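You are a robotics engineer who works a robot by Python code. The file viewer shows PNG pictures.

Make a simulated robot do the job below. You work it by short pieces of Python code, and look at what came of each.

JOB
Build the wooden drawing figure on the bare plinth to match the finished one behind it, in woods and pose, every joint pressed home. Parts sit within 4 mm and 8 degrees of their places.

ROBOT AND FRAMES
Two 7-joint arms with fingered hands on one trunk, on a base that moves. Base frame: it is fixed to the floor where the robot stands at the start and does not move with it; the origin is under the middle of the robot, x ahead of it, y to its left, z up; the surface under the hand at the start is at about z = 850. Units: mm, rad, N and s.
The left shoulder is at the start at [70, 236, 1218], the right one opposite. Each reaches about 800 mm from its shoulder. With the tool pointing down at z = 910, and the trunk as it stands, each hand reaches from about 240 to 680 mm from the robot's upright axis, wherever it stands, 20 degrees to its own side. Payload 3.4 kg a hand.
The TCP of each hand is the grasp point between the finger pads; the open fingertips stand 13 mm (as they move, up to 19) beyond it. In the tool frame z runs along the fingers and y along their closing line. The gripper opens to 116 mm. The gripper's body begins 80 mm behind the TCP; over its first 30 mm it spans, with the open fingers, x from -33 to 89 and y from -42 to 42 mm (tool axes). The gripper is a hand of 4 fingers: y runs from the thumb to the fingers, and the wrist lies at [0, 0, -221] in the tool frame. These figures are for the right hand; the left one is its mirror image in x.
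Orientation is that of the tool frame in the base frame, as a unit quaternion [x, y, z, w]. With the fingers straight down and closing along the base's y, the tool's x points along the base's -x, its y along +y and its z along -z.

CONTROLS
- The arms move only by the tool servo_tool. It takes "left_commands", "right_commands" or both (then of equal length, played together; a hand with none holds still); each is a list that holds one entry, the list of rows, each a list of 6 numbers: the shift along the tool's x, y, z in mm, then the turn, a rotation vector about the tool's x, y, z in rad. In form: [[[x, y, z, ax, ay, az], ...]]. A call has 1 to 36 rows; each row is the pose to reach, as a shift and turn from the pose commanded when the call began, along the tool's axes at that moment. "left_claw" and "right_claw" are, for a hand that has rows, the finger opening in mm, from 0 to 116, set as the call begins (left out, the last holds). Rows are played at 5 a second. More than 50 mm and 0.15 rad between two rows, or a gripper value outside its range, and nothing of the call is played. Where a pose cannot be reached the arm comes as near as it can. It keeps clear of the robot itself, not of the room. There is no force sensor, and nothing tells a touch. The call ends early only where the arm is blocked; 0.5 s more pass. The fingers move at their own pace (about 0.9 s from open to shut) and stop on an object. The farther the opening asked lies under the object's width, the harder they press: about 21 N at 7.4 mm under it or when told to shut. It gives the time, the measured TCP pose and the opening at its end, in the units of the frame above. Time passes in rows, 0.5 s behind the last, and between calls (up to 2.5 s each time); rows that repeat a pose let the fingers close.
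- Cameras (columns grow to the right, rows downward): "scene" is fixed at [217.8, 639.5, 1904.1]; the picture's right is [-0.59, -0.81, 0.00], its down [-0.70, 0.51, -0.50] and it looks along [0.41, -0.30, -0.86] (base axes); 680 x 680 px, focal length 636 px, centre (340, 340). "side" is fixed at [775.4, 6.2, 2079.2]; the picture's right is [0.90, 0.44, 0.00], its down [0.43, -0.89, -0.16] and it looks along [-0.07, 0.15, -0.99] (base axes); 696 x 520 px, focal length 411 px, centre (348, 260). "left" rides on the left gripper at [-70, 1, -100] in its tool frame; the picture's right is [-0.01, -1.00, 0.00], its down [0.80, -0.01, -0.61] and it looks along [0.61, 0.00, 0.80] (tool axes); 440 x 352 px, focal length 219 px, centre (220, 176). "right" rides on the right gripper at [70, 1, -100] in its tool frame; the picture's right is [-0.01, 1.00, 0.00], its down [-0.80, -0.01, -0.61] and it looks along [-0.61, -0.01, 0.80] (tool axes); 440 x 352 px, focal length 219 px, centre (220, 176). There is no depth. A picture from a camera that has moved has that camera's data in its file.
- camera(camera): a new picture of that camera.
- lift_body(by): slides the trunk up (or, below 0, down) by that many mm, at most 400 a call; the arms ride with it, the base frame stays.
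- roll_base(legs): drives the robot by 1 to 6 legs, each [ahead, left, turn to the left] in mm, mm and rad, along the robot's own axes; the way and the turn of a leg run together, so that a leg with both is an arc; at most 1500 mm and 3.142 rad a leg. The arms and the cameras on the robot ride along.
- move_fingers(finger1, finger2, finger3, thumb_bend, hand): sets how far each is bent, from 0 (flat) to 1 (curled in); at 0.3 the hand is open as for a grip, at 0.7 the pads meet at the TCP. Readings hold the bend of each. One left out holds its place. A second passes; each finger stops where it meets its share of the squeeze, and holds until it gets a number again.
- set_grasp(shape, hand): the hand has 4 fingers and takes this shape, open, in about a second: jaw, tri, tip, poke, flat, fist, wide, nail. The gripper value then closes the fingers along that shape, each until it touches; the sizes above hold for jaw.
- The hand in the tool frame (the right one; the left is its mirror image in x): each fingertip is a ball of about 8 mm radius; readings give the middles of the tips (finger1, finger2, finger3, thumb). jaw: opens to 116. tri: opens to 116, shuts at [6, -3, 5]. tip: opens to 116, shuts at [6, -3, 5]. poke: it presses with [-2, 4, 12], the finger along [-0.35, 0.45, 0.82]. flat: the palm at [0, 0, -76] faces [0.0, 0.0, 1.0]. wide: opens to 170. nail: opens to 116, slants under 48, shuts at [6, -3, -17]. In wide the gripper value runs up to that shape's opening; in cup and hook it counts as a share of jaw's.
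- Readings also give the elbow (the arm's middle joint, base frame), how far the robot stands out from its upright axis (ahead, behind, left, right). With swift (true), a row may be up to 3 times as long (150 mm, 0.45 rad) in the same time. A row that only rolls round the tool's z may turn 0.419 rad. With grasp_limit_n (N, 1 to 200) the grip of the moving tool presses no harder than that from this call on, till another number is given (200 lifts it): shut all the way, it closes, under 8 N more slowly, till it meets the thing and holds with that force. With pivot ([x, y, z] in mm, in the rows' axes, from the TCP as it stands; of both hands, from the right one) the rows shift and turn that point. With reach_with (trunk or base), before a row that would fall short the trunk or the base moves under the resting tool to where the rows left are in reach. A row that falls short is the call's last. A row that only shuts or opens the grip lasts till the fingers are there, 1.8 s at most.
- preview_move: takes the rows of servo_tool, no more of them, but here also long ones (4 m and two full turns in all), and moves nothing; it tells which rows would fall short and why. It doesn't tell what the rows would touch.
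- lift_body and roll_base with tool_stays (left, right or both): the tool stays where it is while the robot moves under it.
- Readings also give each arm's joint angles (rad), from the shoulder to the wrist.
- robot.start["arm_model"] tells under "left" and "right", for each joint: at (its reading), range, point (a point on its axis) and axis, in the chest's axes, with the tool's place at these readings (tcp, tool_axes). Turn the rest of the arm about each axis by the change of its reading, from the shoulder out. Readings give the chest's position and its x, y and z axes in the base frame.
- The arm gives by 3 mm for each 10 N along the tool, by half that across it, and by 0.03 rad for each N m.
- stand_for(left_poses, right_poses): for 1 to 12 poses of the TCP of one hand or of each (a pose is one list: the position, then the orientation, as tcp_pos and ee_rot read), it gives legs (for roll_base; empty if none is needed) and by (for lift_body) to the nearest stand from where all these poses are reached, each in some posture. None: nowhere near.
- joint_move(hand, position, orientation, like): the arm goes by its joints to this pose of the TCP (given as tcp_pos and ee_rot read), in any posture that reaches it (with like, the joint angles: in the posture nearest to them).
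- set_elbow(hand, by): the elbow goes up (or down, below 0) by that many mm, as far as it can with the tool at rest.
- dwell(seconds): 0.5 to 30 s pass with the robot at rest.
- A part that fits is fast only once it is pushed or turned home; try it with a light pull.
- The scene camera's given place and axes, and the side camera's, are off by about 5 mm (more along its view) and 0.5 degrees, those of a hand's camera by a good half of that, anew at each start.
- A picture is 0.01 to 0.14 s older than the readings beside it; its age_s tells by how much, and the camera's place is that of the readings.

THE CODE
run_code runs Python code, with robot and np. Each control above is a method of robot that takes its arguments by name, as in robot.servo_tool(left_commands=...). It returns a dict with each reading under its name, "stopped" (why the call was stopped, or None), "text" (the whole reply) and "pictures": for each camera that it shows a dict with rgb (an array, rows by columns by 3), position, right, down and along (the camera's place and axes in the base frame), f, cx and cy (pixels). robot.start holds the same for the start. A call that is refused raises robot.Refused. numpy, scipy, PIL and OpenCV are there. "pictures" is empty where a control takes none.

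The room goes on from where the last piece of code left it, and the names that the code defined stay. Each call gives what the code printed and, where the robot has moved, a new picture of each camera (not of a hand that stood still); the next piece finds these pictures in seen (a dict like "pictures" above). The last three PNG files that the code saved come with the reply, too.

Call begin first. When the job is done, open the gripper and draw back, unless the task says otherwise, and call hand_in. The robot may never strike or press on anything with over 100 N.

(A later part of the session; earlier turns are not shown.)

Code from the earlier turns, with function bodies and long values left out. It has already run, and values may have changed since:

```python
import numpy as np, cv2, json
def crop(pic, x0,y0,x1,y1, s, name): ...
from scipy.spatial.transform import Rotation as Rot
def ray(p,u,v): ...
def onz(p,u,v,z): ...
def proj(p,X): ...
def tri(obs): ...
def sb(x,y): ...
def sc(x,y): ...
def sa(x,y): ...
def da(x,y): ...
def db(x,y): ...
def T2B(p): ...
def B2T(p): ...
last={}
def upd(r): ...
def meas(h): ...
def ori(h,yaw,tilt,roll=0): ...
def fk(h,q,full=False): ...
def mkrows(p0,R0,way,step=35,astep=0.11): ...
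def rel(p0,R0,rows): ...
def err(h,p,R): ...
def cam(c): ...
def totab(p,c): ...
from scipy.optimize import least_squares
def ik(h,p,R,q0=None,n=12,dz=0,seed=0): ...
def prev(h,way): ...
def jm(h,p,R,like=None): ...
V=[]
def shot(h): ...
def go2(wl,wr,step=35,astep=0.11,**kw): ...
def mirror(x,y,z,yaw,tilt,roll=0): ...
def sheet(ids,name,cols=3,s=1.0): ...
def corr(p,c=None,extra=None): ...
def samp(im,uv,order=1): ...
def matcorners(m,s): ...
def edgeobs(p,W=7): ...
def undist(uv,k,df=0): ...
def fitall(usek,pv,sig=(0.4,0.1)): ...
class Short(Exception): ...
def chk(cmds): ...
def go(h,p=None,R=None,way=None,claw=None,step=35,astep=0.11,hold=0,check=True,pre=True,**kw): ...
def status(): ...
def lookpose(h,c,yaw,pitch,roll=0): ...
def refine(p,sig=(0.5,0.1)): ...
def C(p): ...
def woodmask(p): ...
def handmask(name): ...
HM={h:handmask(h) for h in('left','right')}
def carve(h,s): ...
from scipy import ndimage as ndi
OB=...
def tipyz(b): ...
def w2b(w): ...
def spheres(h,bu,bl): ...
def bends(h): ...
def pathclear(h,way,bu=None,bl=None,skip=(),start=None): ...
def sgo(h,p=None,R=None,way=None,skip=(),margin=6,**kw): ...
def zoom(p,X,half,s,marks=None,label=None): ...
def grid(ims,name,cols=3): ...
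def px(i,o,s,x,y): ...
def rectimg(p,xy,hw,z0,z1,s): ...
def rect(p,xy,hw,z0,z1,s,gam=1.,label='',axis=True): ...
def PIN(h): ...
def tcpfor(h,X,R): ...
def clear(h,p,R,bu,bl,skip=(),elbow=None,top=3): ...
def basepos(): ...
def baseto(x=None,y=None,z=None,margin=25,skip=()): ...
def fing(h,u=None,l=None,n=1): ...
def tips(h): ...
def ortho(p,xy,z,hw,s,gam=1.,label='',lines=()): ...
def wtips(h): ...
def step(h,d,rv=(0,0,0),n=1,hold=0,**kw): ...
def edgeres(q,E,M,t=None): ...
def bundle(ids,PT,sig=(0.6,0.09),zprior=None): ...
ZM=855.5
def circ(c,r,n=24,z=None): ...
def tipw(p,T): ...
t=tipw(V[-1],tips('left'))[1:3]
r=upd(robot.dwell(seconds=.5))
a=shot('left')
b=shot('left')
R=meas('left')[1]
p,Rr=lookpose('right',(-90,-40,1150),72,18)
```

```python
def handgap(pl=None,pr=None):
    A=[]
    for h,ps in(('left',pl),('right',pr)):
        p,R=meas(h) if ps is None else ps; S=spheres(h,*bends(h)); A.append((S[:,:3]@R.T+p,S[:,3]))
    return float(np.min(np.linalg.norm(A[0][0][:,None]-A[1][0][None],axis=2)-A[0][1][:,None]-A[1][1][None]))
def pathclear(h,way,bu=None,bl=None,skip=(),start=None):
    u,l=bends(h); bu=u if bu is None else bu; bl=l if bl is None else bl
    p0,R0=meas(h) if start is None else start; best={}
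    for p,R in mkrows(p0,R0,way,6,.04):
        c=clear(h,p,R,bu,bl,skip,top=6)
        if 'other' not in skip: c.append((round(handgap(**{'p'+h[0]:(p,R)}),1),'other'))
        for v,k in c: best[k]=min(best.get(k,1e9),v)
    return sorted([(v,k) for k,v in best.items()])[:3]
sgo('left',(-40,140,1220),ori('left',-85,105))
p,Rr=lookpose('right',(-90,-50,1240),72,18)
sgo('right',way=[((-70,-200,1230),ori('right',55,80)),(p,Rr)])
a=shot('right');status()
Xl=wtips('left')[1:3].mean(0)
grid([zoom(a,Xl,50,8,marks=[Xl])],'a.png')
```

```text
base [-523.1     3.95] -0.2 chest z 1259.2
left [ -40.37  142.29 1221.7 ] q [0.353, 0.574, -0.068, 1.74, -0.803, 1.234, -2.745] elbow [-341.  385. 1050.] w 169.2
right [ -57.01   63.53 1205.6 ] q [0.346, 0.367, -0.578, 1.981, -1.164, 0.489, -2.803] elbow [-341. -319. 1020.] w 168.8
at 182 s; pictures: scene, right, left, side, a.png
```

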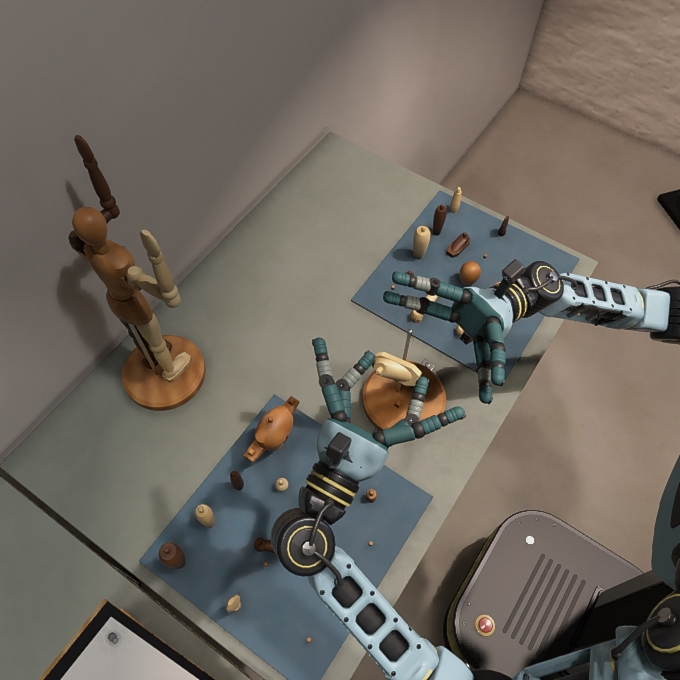

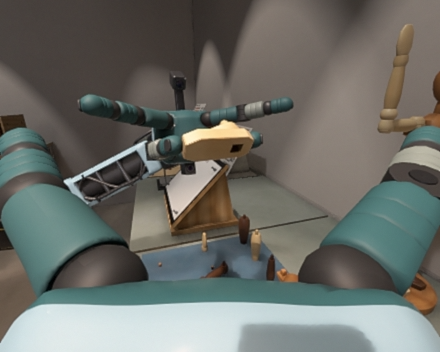

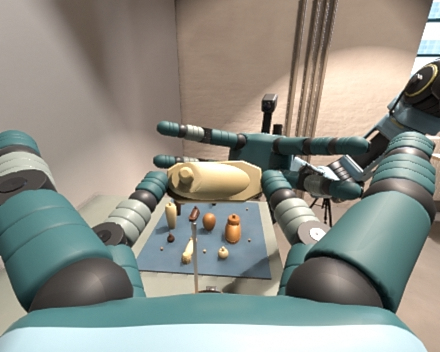

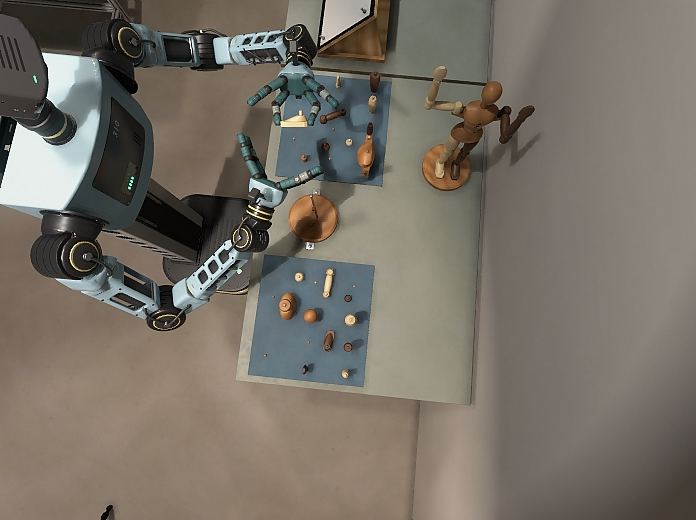

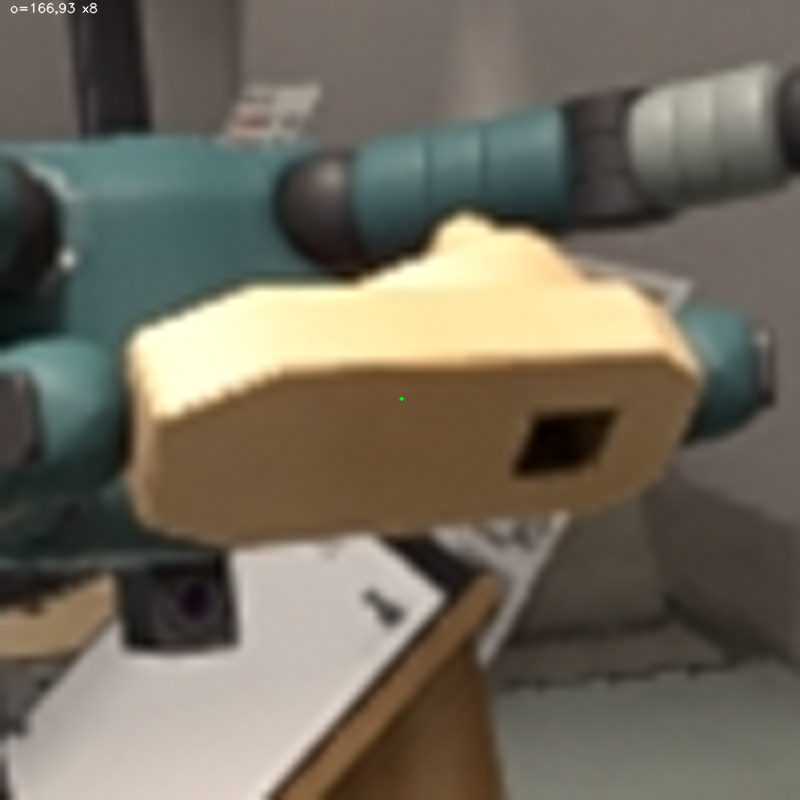

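```python
src=r'''
from scipy.spatial import ConvexHull
def handspheres(h):
    p,R=meas(h); S=spheres(h,*bends(h)); S=S[:-8] if False else S
    return np.c_[S[:,:3]@R.T+p,S[:,3]]
def cam(c):
    p=totab(dict(robot.camera(camera=c)['pictures'][c]),c)
    occ=[]
    for h in('left','right'):
        S=handspheres(h)
        occ.append(S[:48] if h==c else S)
    p['occ']=np.vstack(occ); p['state']={h:(meas(h),tips(h)) for h in('left','right')}
    return p
def lathe(prof,n=28,sx=1.,sy=1.,c=(0,0)):
    t=(np.arange(n)+.5)*2*np.pi/n
    return np.vstack([np.stack([c[0]+r*sx*np.cos(t),c[1]+r*sy*np.sin(t),z+0*t],1) for z,r in prof])
def prism(poly,z0,z1):
    P=np.asarray(poly,float); return np.vstack([np.c_[P,np.full(len(P),z)] for z in(z0,z1)])
def sq(a,c=(0,0)): return np.array([(a,a),(-a,a),(-a,-a),(a,-a)],float)+c
def place(pieces,pose):
    "pose: x,y,z, tilt about x, tilt about y, yaw (deg)"
    R=(Rot.from_rotvec(np.radians([pose[3],pose[4],0]))*Rot.from_euler('z',np.radians(pose[5]))).as_matrix()
    return [P@R.T+np.asarray(pose[:3],float) for P in pieces]
def samples(q,pieces,others=(),sp=1.5):
    H,Wd=q['rgb'].shape[:2]; vmax={'left':286,'right':272}.get(q['name'],H-4)
    info=[]
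    for P in list(pieces)+list(others):
        dep=(P-q['position'])@q['along']
        if dep.min()<25: info.append(None); continue
        uv=proj(q,P); hl=ConvexHull(uv); info.append((uv,hl,dep))
    out=[];off=0
    for k,P in enumerate(pieces):
        if info[k] is not None:
            uv,hl,dep=info[k]; vs=hl.vertices; nx=np.roll(vs,-1); d=uv[nx]-uv[vs]; Ln=np.linalg.norm(d,axis=1); cs=np.r_[0,np.cumsum(Ln)]
            s=np.arange(sp/2,cs[-1],sp); e=np.searchsorted(cs,s,side='right')-1; t=(s-cs[e])/Ln[e]
            X=P[vs[e]]*(1-t[:,None])+P[nx[e]]*t[:,None]; u=proj(q,X); n=np.stack([d[e,1],-d[e,0]],1)/Ln[e][:,None]
            ok=(u[:,0]>4)&(u[:,0]<Wd-4)&(u[:,1]>4)&(u[:,1]<vmax); dx=(X-q['position'])@q['along']
            for m,I in enumerate(info):
                if m==k or I is None: continue
                ins=(u@I[1].equations[:,:2].T+I[1].equations[:,2]).max(1)<1.0
                if ins.any():
                    j=np.argmin(np.linalg.norm(u[ins][:,None]-I[0][None],axis=2),1); near=np.zeros(len(u),bool); near[ins]=(I[2].min() if len(I[2])<20 else I[2][j]-12)<dx[ins]+6
                    ok&=~near
            if 'occ' in q:
                S=q['occ']; D=X-q['position']; Lx=np.linalg.norm(D,axis=1); D=D/Lx[:,None]; Cc=S[:,:3]-q['position']
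                tt=np.clip(D@Cc.T,0,Lx[:,None]+4); dist=np.sqrt(np.maximum((Cc**2).sum(1)[None]-2*tt*(D@Cc.T)+tt**2,0))
                ok&=(dist>S[:,3]+2.5).all(1)
            elif q['name'] in HM: ok&=HM[q['name']][u[:,1].astype(int).clip(0,351),u[:,0].astype(int).clip(0,439)]==0
            out.append(np.c_[off+vs[e],off+nx[e],t,n,u,np.full(len(t),k)][ok])
        off+=len(P)
    return np.vstack(out) if out else np.zeros((0,8))
def search(im,S,W,thr=5):
    n=S[:,3:5];u=S[:,5:7];k=np.arange(-W-1,W+1.01,.25);tg=np.stack([-n[:,1],n[:,0]],1)
    pts=u[:,None,None]+k[None,:,None,None]*n[:,None,None]+np.array([-.7,0,.7])[None,None,:,None]*tg[:,None,None]
    pr=np.sqrt(samp(im,pts).mean(2)+12)*22
    d=ndi.gaussian_filter1d(pr,2.2,axis=1,order=1,mode='nearest')*4; lum=d@[.3,.59,.11]
    g=np.sqrt(lum**2+.6*((d-lum[...,None])**2).sum(2))
    pk=np.zeros_like(g,bool);pk[:,4:-4]=(g[:,4:-4]>=g[:,3:-5])&(g[:,4:-4]>g[:,5:-3])
    sc=g*pk*np.exp(-k**2/(2*W**2)); i=sc.argmax(1).clip(1,len(k)-2); r=np.arange(len(S))
    a,b,c=g[r,i-1],g[r,i],g[r,i+1]; off=k[i]+.25*np.clip(.5*(a-c)/(a-2*b+c-1e-9),-1,1)
    w=np.clip(b/15,0,1)*(sc.max(1)>0)*(b>thr)
    return u+off[:,None]*n,w
def efit(fun,x0,sig,views,others=(),Ws=(4,3,2,1.5),camsig=None,static=(),verbose=True):
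    "fun(x)->pieces; static pieces are fitted too (for the cameras); camsig: free a small shift and turn per view"
    x0=np.asarray(x0,float);nx=len(x0);nv=len(views);sig=np.asarray(sig,float)
    ex0=[np.array(p.get('extra',np.zeros(6))) for p in views]
    y=np.r_[x0,np.concatenate(ex0) if camsig else []]
    cs=None if not camsig else np.tile([camsig[0]]*3+[camsig[1]]*3,nv)
    def Q(y,i): return corr(views[i],None,y[nx+6*i:nx+6*i+6] if camsig else ex0[i])
    for W in Ws:
        pcs=list(fun(y[:nx]))+list(static); obs=[]
        for i in range(nv):
            S=samples(Q(y,i),pcs,others)
            if len(S): T,w=search(views[i]['rgb'],S,W); m=w>0; obs.append((S[m],T[m],w[m]))
            else: obs.append((S,S[:,:2],S[:,0]))
        def f(y,parts=False):
            A=np.vstack(list(fun(y[:nx]))+list(static)); R=[]
            for i,(S,T,w) in enumerate(obs):
                X=A[S[:,0].astype(int)]*(1-S[:,2:3])+A[S[:,1].astype(int)]*S[:,2:3]
                R.append(((proj(Q(y,i),X)-T)*S[:,3:5]).sum(1)*w/.5)
            if parts: return R
            R.append((y[:nx]-x0)/sig)
            if camsig: R.append(y[nx:]/cs)
            return np.concatenate(R)
        nd=sum(len(o[0]) for o in obs)
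        def loss(z):
            c=1.0*max(1,W/2)**2; r=np.stack([c*np.log1p(z/c),1/(1+z/c),-1/c/(1+z/c)**2]); r[0,nd:]=z[nd:];r[1,nd:]=1;r[2,nd:]=0; return r
        a=least_squares(f,y,loss=loss,max_nfev=15); y=a.x
    if camsig:
        for i,p in enumerate(views): p['extra']=y[nx+6*i:nx+6*i+6]
    sd=np.sqrt(np.diag(np.linalg.pinv(a.jac.T@a.jac)))[:nx]
    if verbose: print('fit',y[:nx],'sd',sd,'n/med',[(len(r),round(float(np.median(np.abs(r)))*.5,2)) for r in f(y,True) if len(r)])
    return y[:nx]
def overlay(p,pieces,X,half,s,others=(),gam=1.,label='',green=()):
    q=C(p); im=zoom(p,X,half,s,label=label); u,v=np.round(proj(q,X))
    if gam!=1: im=np.ascontiguousarray((255*(im/255.)**gam).astype(np.uint8))
    S=samples(q,list(pieces)+list(green),others,sp=max(1,7/s))
    for r in S:
        c=(r[5:7]-[u-half,v-half])*s-.5; cv2.circle(im,(int(c[0]*16),int(c[1]*16)),14,(255,0,0) if r[7]<len(pieces) else (0,255,0),-1,cv2.LINE_AA,4)
    return im
'''
open('lib1.py','w').write(src);exec(src)
def rpeg(z,r=4.,h=10.,c=(0,0)): return lathe([(z,r),(z+h-1.5,r),(z+h,r-1.3)],16,c=c)
def foot(d):
    hl,hw,h2,w2,b,bw,tl,tw,th,H,rr,ph,pr=d
    poly=[(-hl,hw),(-h2,w2),(b,bw),(tl,tw)];poly+=[(x,-y) for x,y in poly[::-1]]
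    dome=np.vstack([lathe([(th,1)],20,sx=25,sy=11.5,c=(13,0)),lathe([(H,rr)],20)])
    return [prism(poly,0,th),dome,rpeg(H,pr,ph)]
d0=[14,7.5,8,12.5,35.5,14,47.5,8,10.5,26,8.5,10,4]
vs=[V[i] for i in(35,37,16,18,31,34,36,2,4,8)]
x=efit(lambda x:place(foot(x[4:]),[x[0],x[1],x[2],0,0,x[3]]),[-77.5,321,ZM,185.3]+d0,[3,3,.7,3]+[1.5]*13,vs)
MOD={'foot':foot(x[4:])}; pc=place(MOD['foot'],[x[0],x[1],x[2],0,0,x[3]])
grid([overlay(p,pc,(-93,319,868),h,240/h) for p,h in zip([V[37],V[31],V[36]],[60,20,20])],'a.png')
```

```text
fit [-78.28 321.96 857.73 185.97  14.37   7.24   6.61  12.37  35.15  12.77  46.58   7.57   9.81  24.39   8.55   9.03   3.7 ] sd [0.14 0.07 0.16 0.18 0.17 0.27 0.49 0.13 0.57 0.11 0.17 0.23 0.35 0.5  0.23 0.62 0.16] n/med [(122, 0.26), (183, 0.51), (86, 0.54), (92, 0.42), (71, 0.22), (53, 0.23), (60, 0.29), (71, 0.45), (60, 0.4), (76, 0.72)]
at 182 s; pictures: a.png
```

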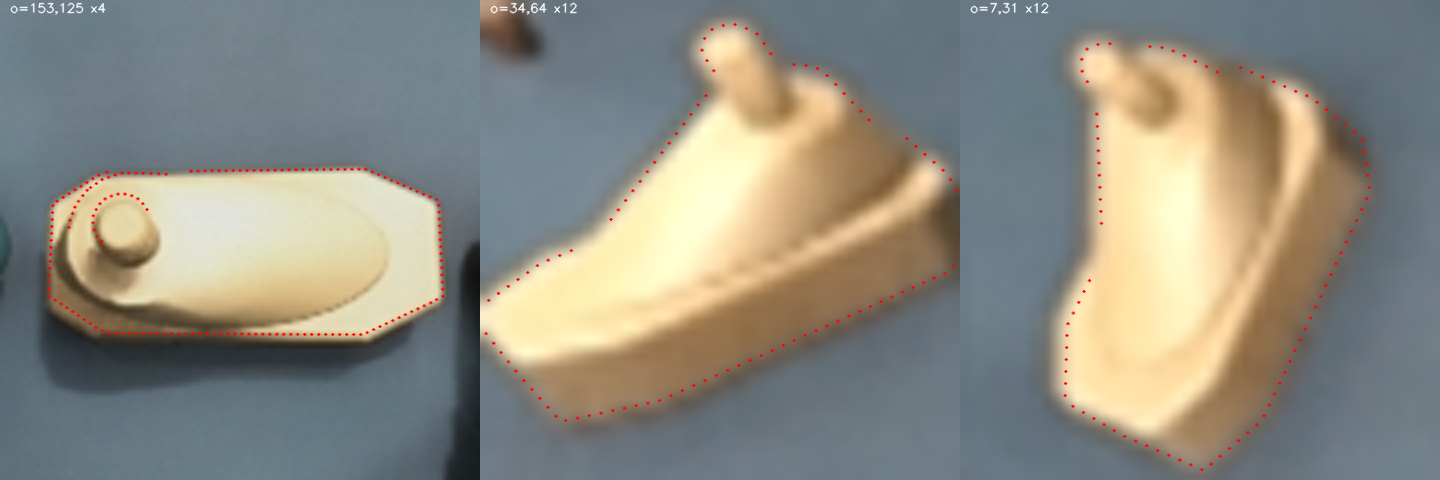

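```python
def speg(z,a=4.4,h=9.,c=(0,0),ch=1.2): return np.vstack([prism(sq(a,c),z,z+h-ch),np.c_[sq(a-ch,c),np.full(4,z+h)]])
def plinth(x):
    cx,cy,zt,yaw,R0,bev,px_,py,a,h,rx,rr,rh=x
    pcs=[lathe([(850-zt,R0),(-bev,R0),(0,R0-bev)],48),speg(0,a,h,(0,py)),speg(0,a,h,(0,-py)),lathe([(0,rr),(rh,rr)],12,c=(rx,0))]
    pcs[0]=pcs[0]+[px_,0,0]
    return place(pcs,[cx,cy,zt,0,0,yaw])
vs=[V[i] for i in(29,30,31,32,33,34,36,8,9,18,19)]
xp=efit(plinth,[-10.2,-1.5,872,0.15,72,4,5,23.9,4.4,9,14,3,208],[2,2,2,.2,4,2,5,1,1,1,1,1,5],vs,Ws=(6,4,3,2,1.5))
PL=plinth(xp)
grid([overlay(p,PL,(0,0,880),h,240/h) for p,h in zip([V[30],V[32],V[36],V[30],V[32],V[29]],[120,120,60,40,40,40])],'a.png')
```

```text
fit [-10.39  -1.33 872.38   0.03  74.82   5.64  -0.19  24.13   4.3    5.51  14.05   2.82 207.99] sd [0.09 0.02 0.12 0.09 0.03 0.15 0.09 0.09 0.07 0.37 0.09 0.01 5.  ] n/med [(576, 0.15), (862, 0.14), (571, 0.13), (815, 0.21), (294, 0.26), (297, 0.27), (302, 0.21), (357, 0.15), (350, 0.16), (293, 0.17), (288, 0.32)]
at 182 s; pictures: a.png
```

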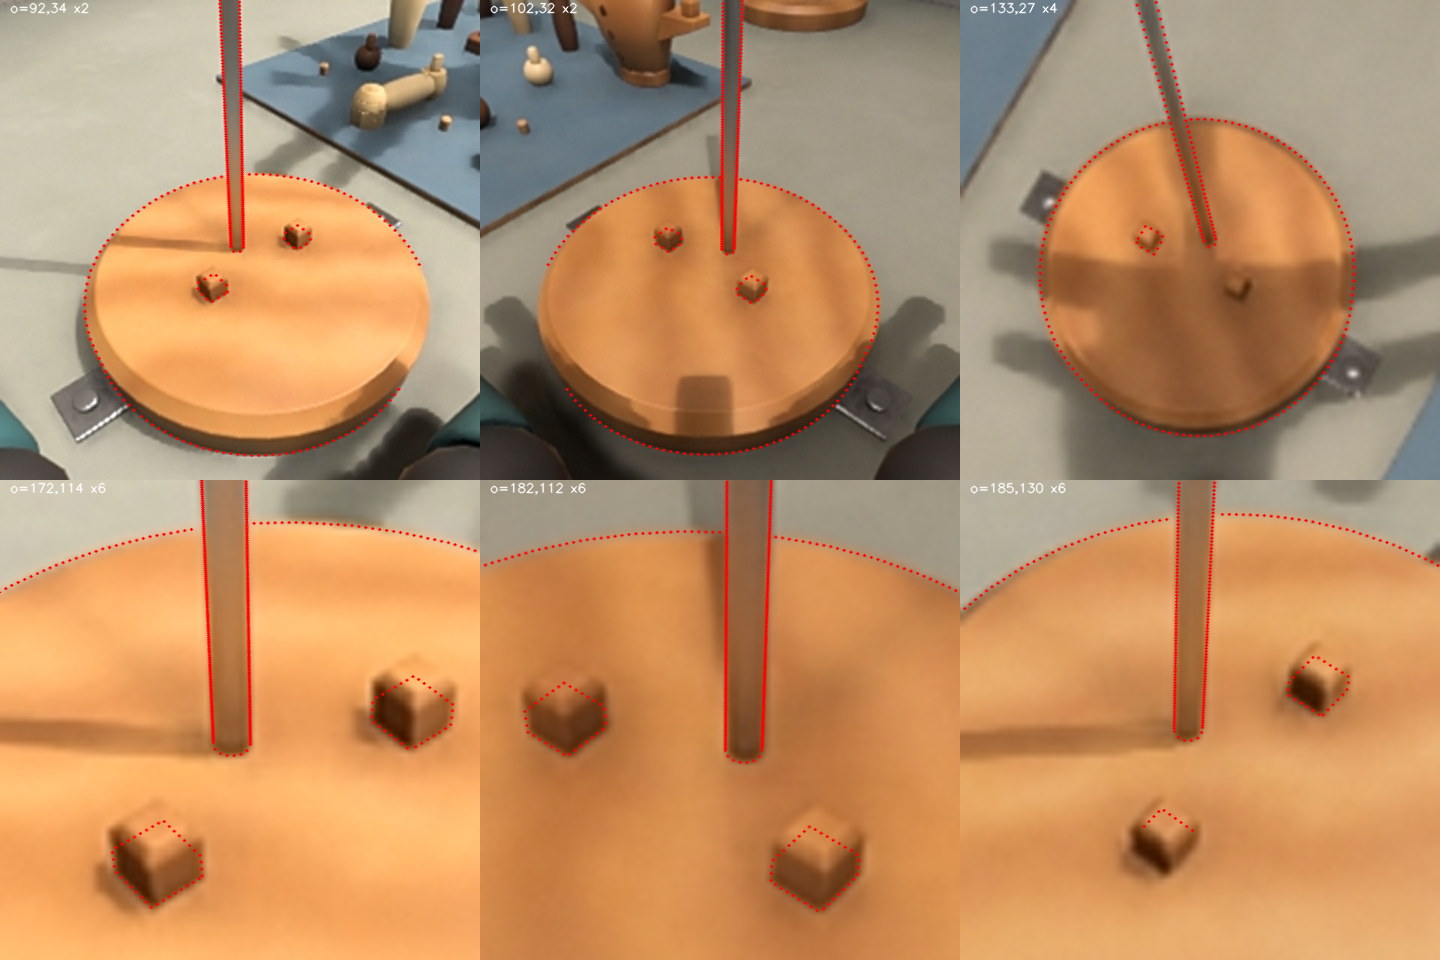

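```python
src=r'''
CX,CY,ZP=-10.5,-1.35,872.3
PL=plinth([CX,CY,ZP,0.1,74.9,5.6,0,24,4.45,9.3,14,2.85,208])
OB['rod']=((CX+14,CY,872),(CX+14,CY,1082),3.3)
BUILT={}
def static(): return PL+[P for k in BUILT for P in place(MOD[BUILT[k][0]],BUILT[k][1])]
def poseR(pose): return (Rot.from_rotvec(np.radians([pose[3],pose[4],0]))*Rot.from_euler('z',np.radians(pose[5]))).as_matrix()
def Rpose(p,R):
    z=R[:,2]; ax=np.cross([0,0,1],z); s=np.linalg.norm(ax); rv=ax/max(s,1e-12)*np.arctan2(s,z[2])
    M=Rot.from_rotvec(-rv).as_matrix()@R; return np.r_[p,np.degrees(rv[:2]),np.degrees(np.arctan2(M[1,0],M[0,0]))]
HELD={}
def sethold(h,model,pose,tcp=None):
    p,R=meas(h) if tcp is None else tcp; HELD[h]=(model,R.T@(np.asarray(pose[:3])-p),R.T@poseR(pose))
def heldpose(h):
    p,R=meas(h); m,t,Q=HELD[h]; return Rpose(p+R@t,R@Q)
def tcp_for(h,pose):
    m,t,Q=HELD[h]; R=poseR(pose)@Q.T; return np.asarray(pose[:3],float)-R@t,R
def occluded(c,X,S,m=4):
    D=np.atleast_2d(X)-c; Lx=np.linalg.norm(D,axis=1); D=D/Lx[:,None]; Cc=S[:,:3]-c
    tt=np.clip(D@Cc.T,0,Lx[:,None]); dist=np.sqrt(np.maximum((Cc**2).sum(1)[None]-2*tt*(D@Cc.T)+tt**2,0))
    return (dist<S[:,3]+m).any(1)
def armok(h,p,R):
    sh=np.r_[basepos()+[67,236 if h=='left' else -236],last['chest position'][2]]
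    return 240<np.linalg.norm(p-221*R[:,2]-sh)<560
def findview(h,X,az,el=15,dist=150,azr=30,margin=14,pts=None,n=1500,other=None,top=4,seed=0):
    rng=np.random.default_rng(seed); X=np.asarray(X,float); out=[]; o='left' if h=='right' else 'right'
    if other is None: So=handspheres(o)
    else: S=spheres(o,*bends(o)); So=np.c_[S[:,:3]@other[1].T+other[0],S[:,3]]
    pts=X+np.array([[0,0,-8],[0,0,0],[0,0,8]]) if pts is None else np.asarray(pts,float)
    S0=spheres(h,*bends(h))
    for i in range(n):
        a=az+rng.uniform(-azr,azr); e=el+abs(rng.normal(0,14)); d=dist+abs(rng.normal(0,40)); dy=rng.uniform(-12,12); dp=rng.uniform(-14,24)
        c=X-d*np.array([np.cos(np.radians(e))*np.cos(np.radians(a)),np.cos(np.radians(e))*np.sin(np.radians(a)),-np.sin(np.radians(e))])
        p,R=lookpose(h,c,a+dy,e+dp)
        if not armok(h,p,R): continue
        if clear(h,p,R,*bends(h))[0][0]<margin: continue
        P=S0[:,:3]@R.T+p
        if np.min(np.linalg.norm(P[:,None]-So[None,:,:3],axis=2)-S0[:,3][:,None]-So[None,:,3])<margin+8: continue
        if np.linalg.norm(P-X,axis=1).min()<35: continue
        if occluded(c,pts,np.vstack([So,np.c_[P,S0[:,3]][:48]])).any(): continue
        out.append((abs(a-az)/30+(e-el)/12+(d-dist)/40+abs(dy)/40+abs(dp-10)/50,p,R,np.round([a,e,d,dy,dp])))
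    out.sort(key=lambda o:o[0]); return out[:top]
'''
open('lib2.py','w').write(src);exec(src)
sethold('left','foot',[-78.3,322,856.5,0,0,186],V[38]['tcp'])
sgo('right',way=[((-70,-80,1220),ori('right',65,95)),((-70,-200,1150),ori('right',45,65))])
upd(robot.set_elbow(hand='right',by=150))
upd(robot.set_grasp(shape='jaw',hand='right'))
TG={'foot_l':[CX,CY+24,ZP,0,0,180]}
p,R=tcp_for('left',np.add(TG['foot_l'],[0,0,20,0,0,0]))
fing('left',.25,None)
print(pathclear('left',[(p+[0,60,150],R),(p,R)]))
sgo('left',way=[(p+[0,60,150],R),(p+[0,10,15],R),(p,R)])
o=findview('right',(CX,CY+24,ZP+14),25,dist=170)
for k in o: print(k[0],k[1],k[3])
status()
```

```text
[(14.4, 'rod'), (21.9, 'plinth'), (38.7, 'table')]
2.434276068750604 [-105.87  -16.23  898.98] [ 24.  28. 213.   1.  20.]
2.569562110826699 [-98.15 -29.42 904.46] [ 31.  27. 217.   0.  17.]
2.6912606754897164 [-93.87 -36.27 897.31] [ 38.  26. 213.   3.  19.]
2.7779696284597244 [-118.04   -7.11  910.7 ] [ 26.  26. 226.  12.  15.]
base [-523.1     3.95] -0.2 chest z 1256.3
left [-24.31  15.66 920.7 ] q [0.642, 0.492, -0.813, 1.464, -1.627, 1.148, -2.663] elbow [-285.  349. 1066.] w 128.2
right [ -70.36 -201.8  1149.9 ] q [-1.107, 1.375, 1.087, 2.412, -1.422, 0.494, -1.817] elbow [-470. -507. 1232.] w 115.1
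at 192 s; pictures: scene, right, left, side
```

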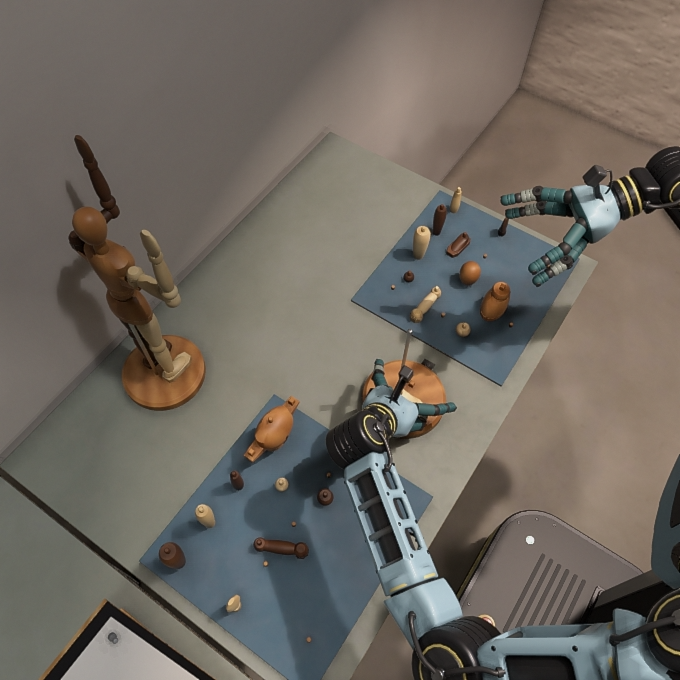

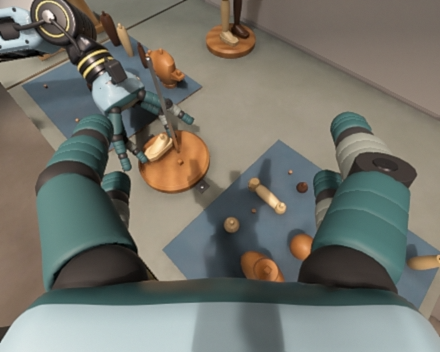

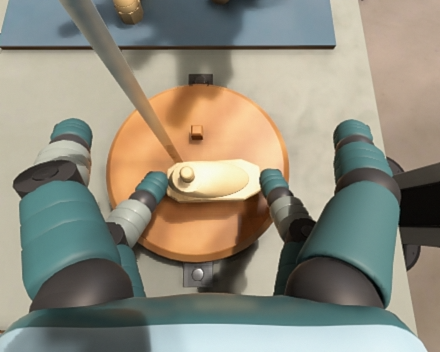

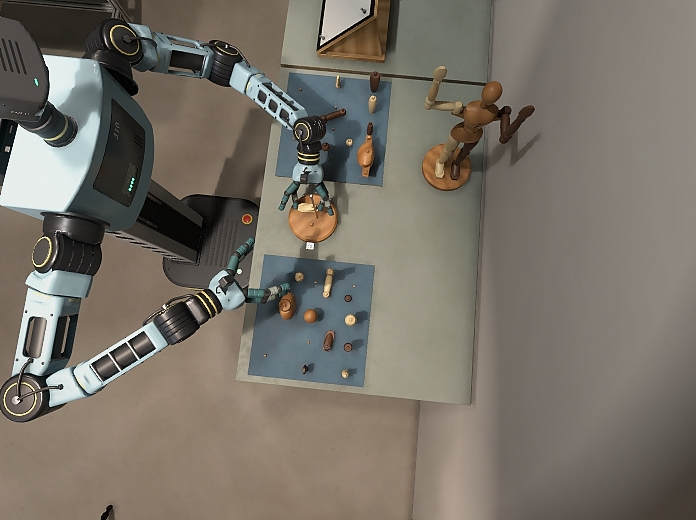

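```python
_,p,R,_=o[2]
for s in ik('right',p,R,n=6): print(s)
back=p-60*R[:,2]+[0,0,110]
way=[((-130,-150,1080),ori('right',40,75)),(back,R),(p,R)]
print(pathclear('right',way))
sgo('right',way=way); status()
def seeheld(h,views,sig=(3,3,3,5,5,5),Ws=(5,3,2,1.5),show=True,X=None,half=(60,40),gam=1.,name='a.png'):
    st=static(); m=HELD[h][0]; x0=heldpose(h); cur=place(MOD[m],x0)
    for p in views: p.setdefault('extra',np.zeros(6))
    efit(lambda x:[],[0],[1],views,others=cur,static=st,camsig=(.8,.12),Ws=(4,2.5,1.5),verbose=False)
    x=efit(lambda x:place(MOD[m],x),x0,sig,views,others=st,Ws=Ws)
    print('extras',[p['extra'].round(1) for p in views])
    sethold(h,m,x)
    if show:
        X=x[:3] if X is None else X
        grid([overlay(p,place(MOD[m],x),X,hf,300/hf,green=st,gam=gam,label=p['name']) for p,hf in zip(views,half)],name)
    return x
a=shot('left');b=shot('right');print(heldpose('left'))
x=seeheld('left',[a,b],X=(-25,22,892))
```

```text
(np.float64(0.6244559353970087), array([-0.18,  0.61, -0.71,  1.89,  0.9 ,  0.11,  1.01]), array([-471.15, -378.35, 1021.31]))
(np.float64(0.6244436917167642), array([ 0.16,  0.81, -1.14,  1.89,  1.54,  0.39,  0.61]), array([-406.43, -416.07, 1052.66]))
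[(14.3, 'table'), (23.5, 'other'), (66.8, 'knee_l')]
Traceback (most recent call last):
  File "code38", line 7, in <module>
    sgo('right',way=way); status()
    ~~~^^^^^^^^^^^^^^^^^
  File "code22", line 57, in sgo
    return go(h,way=way,**kw)
  File "code15", line 9, in go
    if pre: chk({h+'_commands':[rel(p0,R0,mkrows(p0,R0,way,60,.2)[:36])]})
            ~~~^^^^^^^^^^^^^^^^^^^^^^^^^^^^^^^^^^^^^^^^^^^^^^^^^^^^^^^^^^^
  File "code15", line 5, in chk
    if 'short' in t: raise Short(t.split('fingertips')[0])
                     ^^^^^^^^^^^^^^^^^^^^^^^^^^^^^^^^^^^^^
Short: right hand would fall short: row 1, 2, 3, 4 (row 1: joint 4 at its end (1 is at the shoulder); short by 16.0 mm and 0.035 rad; another posture of the arm reaches the last pose; with reach_with the robot looks for a place from which the rows are in reach)
right
at 192 s; pictures: scene, side
```

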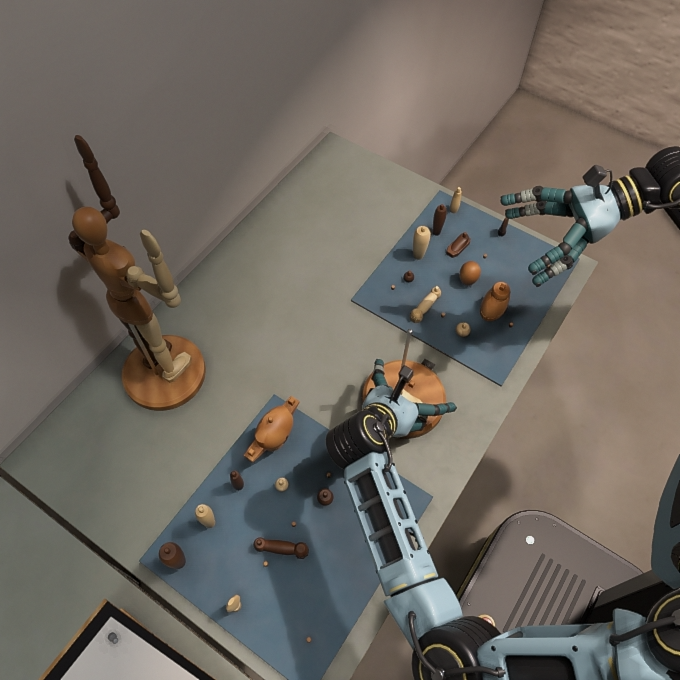

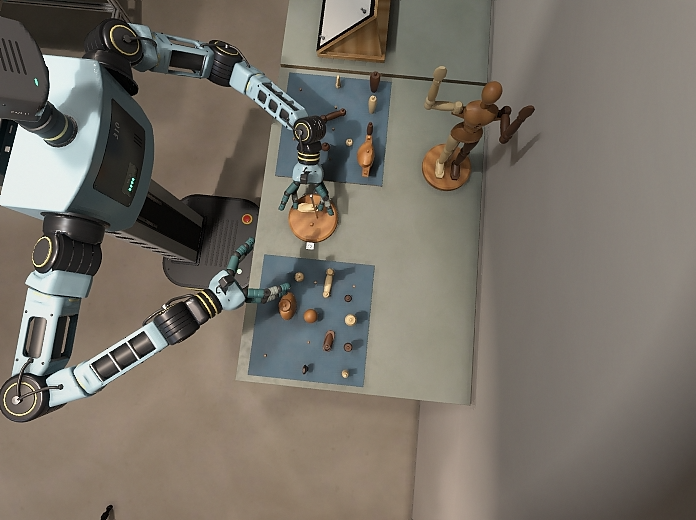

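```python
src=r'''
def shoulder(h): return np.r_[basepos()+[67,236 if h=='left' else -236],last['chest position'][2]]
def armok(h,p,R): return 262<np.linalg.norm(p-221*R[:,2]-shoulder(h))<572
def fastclear(h,P,r,skip,So):
    v=1e9
    m=P[:,0]>-178-r
    if m.any() and 'table' not in skip: v=min(v,np.min(P[m,2]-r[m])-ZM)
    m=np.hypot(P[:,0]-CX,P[:,1]-CY)<75+r*.7
    if m.any() and 'plinth' not in skip: v=min(v,np.min(P[m,2]-r[m])-ZP)
    ks=[k for k in OB if k not in skip]; A=np.array([OB[k][0] for k in ks],float);B=np.array([OB[k][1] for k in ks],float)-A;rr=np.array([OB[k][2] for k in ks])
    D=P[:,None]-A; t=np.clip((D*B).sum(2)/(B*B).sum(1),0,1)
    v=min(v,np.min(np.linalg.norm(D-t[...,None]*B,axis=2)-r[:,None]-rr))
    if So is not None: v=min(v,np.min(np.linalg.norm(P[:,None]-So[None,:,:3],axis=2)-r[:,None]-So[None,:,3])-5)
    return v
def heldspheres(h):
    if h not in HELD: return np.zeros((0,4))
    m,t,Q=HELD[h]; P=np.vstack(MOD[m]); P=P[::max(1,len(P)//40)]; return np.c_[P@Q.T+t,np.full(len(P),2.)]
def route(h,p,R,margin=10,skip=(),n=250,seed=0,run=True,step=30,**kw):
    rng=np.random.default_rng(seed); p0,R0=meas(h); p=np.asarray(p,float); o='left' if h=='right' else 'right'
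    S=np.vstack([spheres(h,*bends(h)),heldspheres(h)]); po,Ro=meas(o); Sh=heldspheres(o); So=np.vstack([handspheres(o),np.c_[Sh[:,:3]@Ro.T+po,Sh[:,3]]])
    cl=lambda p,R: fastclear(h,S[:,:3]@R.T+p,S[:,3],skip,So)
    c0,c1=cl(p0,R0),cl(p,R)
    if c1<1: raise Short('goal clearance %.1f %s'%(c1,clear(h,p,R,*bends(h),skip=skip)))
    cands=[[(p,R)]]
    for i in range(n):
        sc=rng.uniform(.15,1)
        def off(R): return sc*(np.array([rng.normal(0,40),rng.normal(0,50),rng.uniform(-20,170)])-R[:,2]*rng.uniform(0,120))
        w=[]
        if rng.random()<.7: w.append((p0+off(R0),R0))
        if rng.random()<.3: w.append(((p0+p)/2+off(R)*1.5,R0@Rot.from_rotvec(Rot.from_matrix(R0.T@R).as_rotvec()/2).as_matrix()))
        if rng.random()<.7: w.append((p+off(R),R))
        cands.append(w+[(p,R)])
    cands.sort(key=lambda w:np.linalg.norm(np.diff([p0]+[a for a,b in w],axis=0),axis=1).sum())
    msg='no clear route';tries=0
    for w in cands:
        rows=mkrows(p0,R0,w,9,.06); ok=True
        for a,b in rows[::-1][::3]+rows:
            need=min(margin,c0-.5+.25*max(0,np.linalg.norm(a-p0)-3),c1-.5+.25*max(0,np.linalg.norm(a-p)-3))
            if (not armok(h,a,b) and min(np.linalg.norm(a-p0),np.linalg.norm(a-p))>20) or cl(a,b)<need: ok=False;break
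        if not ok: continue
        try: chk({h+'_commands':[rel(p0,R0,mkrows(p0,R0,w,60,.2)[:36])]})
        except Short as e:
            msg=str(e);tries+=1
            if tries>=4: break
            continue
        if run:
            w2=[]
            for a in w[:-1]: w2+=[a,a]
            go(h,way=w2+[w[-1]],pre=False,step=step,**kw)
        return w
    raise Short(msg)
def seeheld(h,views,sig=(3,3,3,5,5,5),Ws=(5,3,2,1.5),show=True,X=None,half=(60,40),gam=1.,name='a.png'):
    st=static(); m=HELD[h][0]; x0=heldpose(h); cur=place(MOD[m],x0)
    for p in views: p.setdefault('extra',np.zeros(6))
    efit(lambda x:[],[0],[1],views,others=cur,static=st,camsig=(.8,.12),Ws=(4,2.5,1.5),verbose=False)
    x=efit(lambda x:place(MOD[m],x),x0,sig,views,others=st,Ws=Ws)
    print('extras',[p['extra'].round(1) for p in views])
    sethold(h,m,x)
    if show:
        X=x[:3] if X is None else X
        grid([overlay(p,place(MOD[m],x),X,hf,300/hf,green=st,gam=gam,label=p['name']) for p,hf in zip(views,half)],name)
    return x
'''
open('lib3.py','w').write(src);exec(src)
w=route('right',p,R,margin=14);print([a for a,b in w]);status()
a=shot('left');b=shot('right');print(heldpose('left'))
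x=seeheld('left',[a,b],X=(-25,22,892),half=(75,50))
```

```text
[array([ -76.41, -220.22, 1174.32]), array([ -86.2 , -184.23, 1031.83]), array([-123.92,  -45.04,  897.54]), array([-93.87, -36.27, 897.31])]
base [-523.1     3.95] -0.2 chest z 1257.5
left [-24.34  15.88 920.1 ] q [0.639, 0.489, -0.815, 1.456, -1.628, 1.145, -2.672] elbow [-282.  349. 1068.] w 128.2
right [-92.66 -35.87 896.4 ] q [-0.119, 0.667, -0.792, 1.88, -2.03, -0.171, -2.295] elbow [-458. -386. 1033.] w 115.1
[  -8.86   24.05  892.43   -0.14   -0.18 -179.74]
fit [  -9.37   20.47  888.27   -6.39    5.94 -182.35] sd [0.18 0.22 0.18 0.53 0.47 0.34] n/med [(74, 0.48), (63, 0.53)]
extras [array([ 0.1, -1.2,  0.3,  0.1, -0.1,  0. ]), array([-0.7,  0.4, -0.4,  0.1,  0.1, -0.1])]
at 197 s; pictures: scene, right, side, a.png
```

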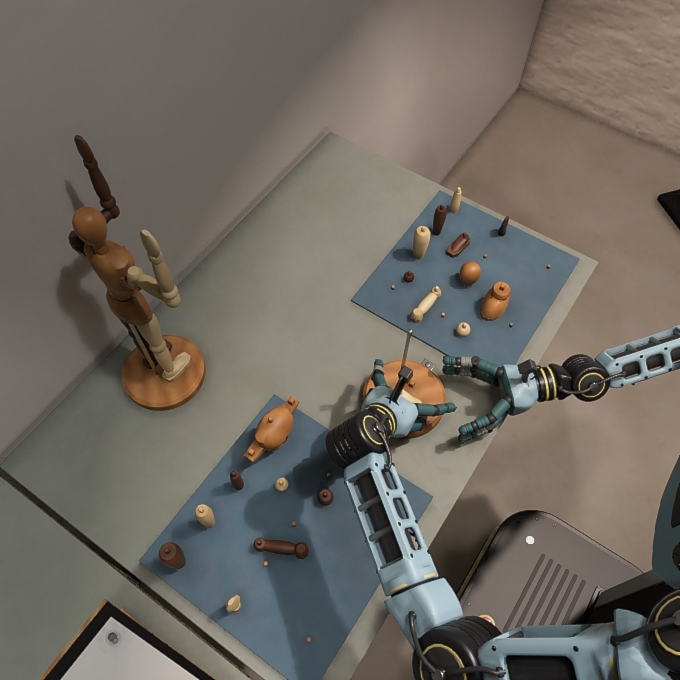

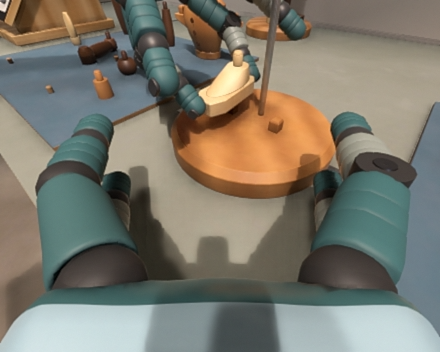

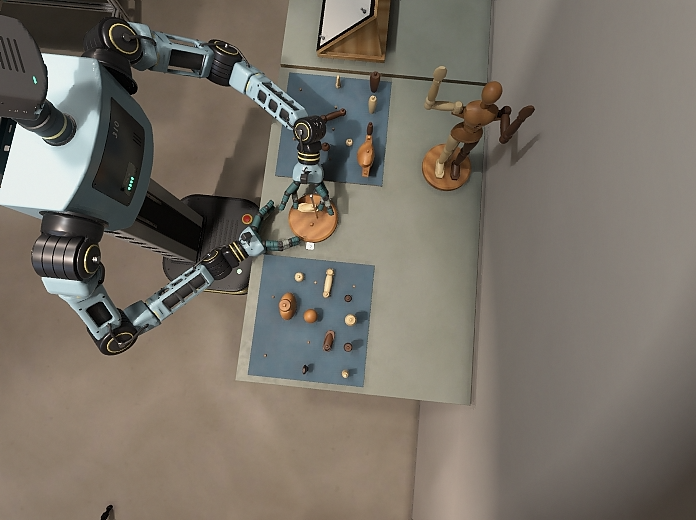

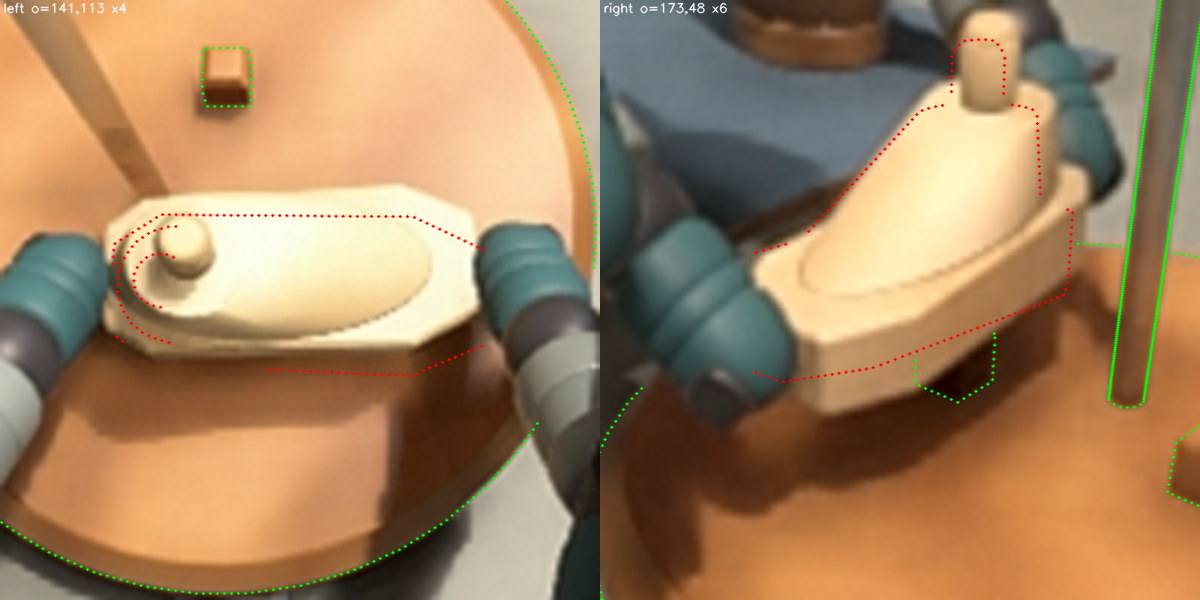

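```python
def pnp(obs,x0,sig=(10,10,10,15,15,15)):
    x0=np.asarray(x0,float)
    f=lambda x:np.r_[np.concatenate([proj(C(p),place([np.array([X],float)],x)[0][0])-[o[0]+(u+.5)/s,o[1]+(v+.5)/s] for p,o,s,X,u,v in obs])/.5,(x-x0)/sig]
    r=least_squares(f,x0,loss='soft_l1'); print('pnp',r.x,'res px',(r.fun[:-6]*.5).round(1)); return r.x
A=(a,(141,113),4);B=(b,(173,48),6)
x=pnp([(*A,(0,0,35.5),185,240),(*A,(35.2,13.2,11),402,185),(*A,(47,7.8,11),471,215),(*A,(-14.4,7.4,11),106,221),(*A,(-7,12.4,11),146,198),(*A,(35.2,-13.2,11),408,340),
       (*B,(0,0,35.5),391,22),(*B,(47,7.8,11),215,345),(*B,(47,7.8,0),222,413),(*B,(35.2,13.2,0),305,400),(*B,(-7,12.4,11),487,195)],[-10,22,892,0,0,180])
d1=[14.3,7.4,7,12.4,35.2,13.2,47,7.8,11,26,8.7,9.8,4]
y=efit(lambda x:place(foot(x[6:]),x[:6]),list(x)+d1,[2,2,2,3,3,3]+[.5]*13,[a,b],others=static(),Ws=(2,1.5,1.5))
MOD['foot']=foot(y[6:]);x=y[:6];sethold('left','foot',x)
grid([overlay(p,place(MOD['foot'],x),(-25,22,892),hf,300/hf,green=static()) for p,hf in zip([a,b],(75,50))],'a.png')
```

```text
pnp [ -7.5   18.61 890.77  -1.95  -2.58 181.72] res px [-2.6 -0.1  0.6  0.2  1.5  0.3 -1.2  1.3  0.4 -0.6  1.2  1.4 -0.1 -1.4  0.3  0.2  0.4  1.9  1.4 -0.5  0.3  1. ]
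fit [ -7.84  19.61 891.6   -0.    -2.47 182.58  13.85   7.74   7.64  12.27  34.76  13.33  46.02   7.87  11.47  24.56   9.18   9.88   3.75] sd [0.19 0.16 0.2  0.45 0.32 0.43 0.23 0.24 0.35 0.22 0.35 0.27 0.24 0.34 0.32 0.33 0.17 0.33 0.16] n/med [(97, 0.16), (109, 0.2)]
at 197 s; pictures: a.png
```

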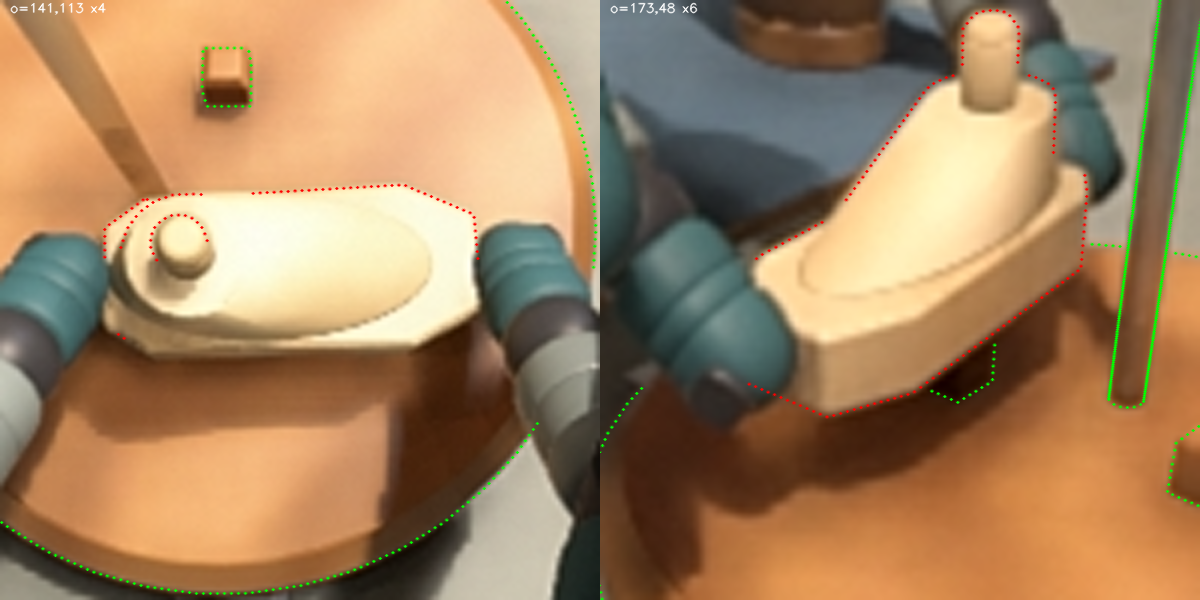

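```python
def topose(h,pose,dz=0,step=6,hold=1,**kw):
    p,R=tcp_for(h,np.add(pose,[0,0,dz,0,0,0])); return go(h,p,R,pre=False,step=step,astep=.03,hold=hold,check=False,**kw)
for i in range(2):
    topose('left',TG['foot_l'],13.5)
    a=shot('left');b=shot('right');print('pred',heldpose('left'))
    x=seeheld('left',[a,b],X=(-25,22,890),half=(75,50),sig=(1,1,1,1,1,1),Ws=(2.5,2,1.5)); print('err',x-TG['foot_l'])
```

```text
pred [-10.89  21.03 885.86   0.24  -0.13 179.91]
fit [-10.36  22.05 886.14  -0.21  -0.28 179.74] sd [0.1  0.13 0.11 0.36 0.22 0.23] n/med [(91, 0.21), (107, 0.25)]
extras [array([ 0.4, -1.7,  1.4,  0. , -0.1,  0.1]), array([-0.6,  0.4, -0.4,  0.1,  0. , -0.1])]
err [ 0.14 -0.6  13.84 -0.21 -0.28 -0.26]
pred [  -9.3    24.74  885.4     0.07   -0.05 -179.85]
fit [ -10.5    23.35  885.58    0.45    0.08 -179.79] sd [0.1  0.13 0.11 0.34 0.22 0.23] n/med [(94, 0.18), (106, 0.21)]
extras [array([ 0.3, -1.1,  1.4, -0.1, -0.1,  0.1]), array([-0.6,  0.4, -0.4,  0.1,  0. , -0.1])]
err [  -0.      0.7    13.28    0.45    0.08 -359.79]
at 199 s; pictures: scene, left, side, a.png
```

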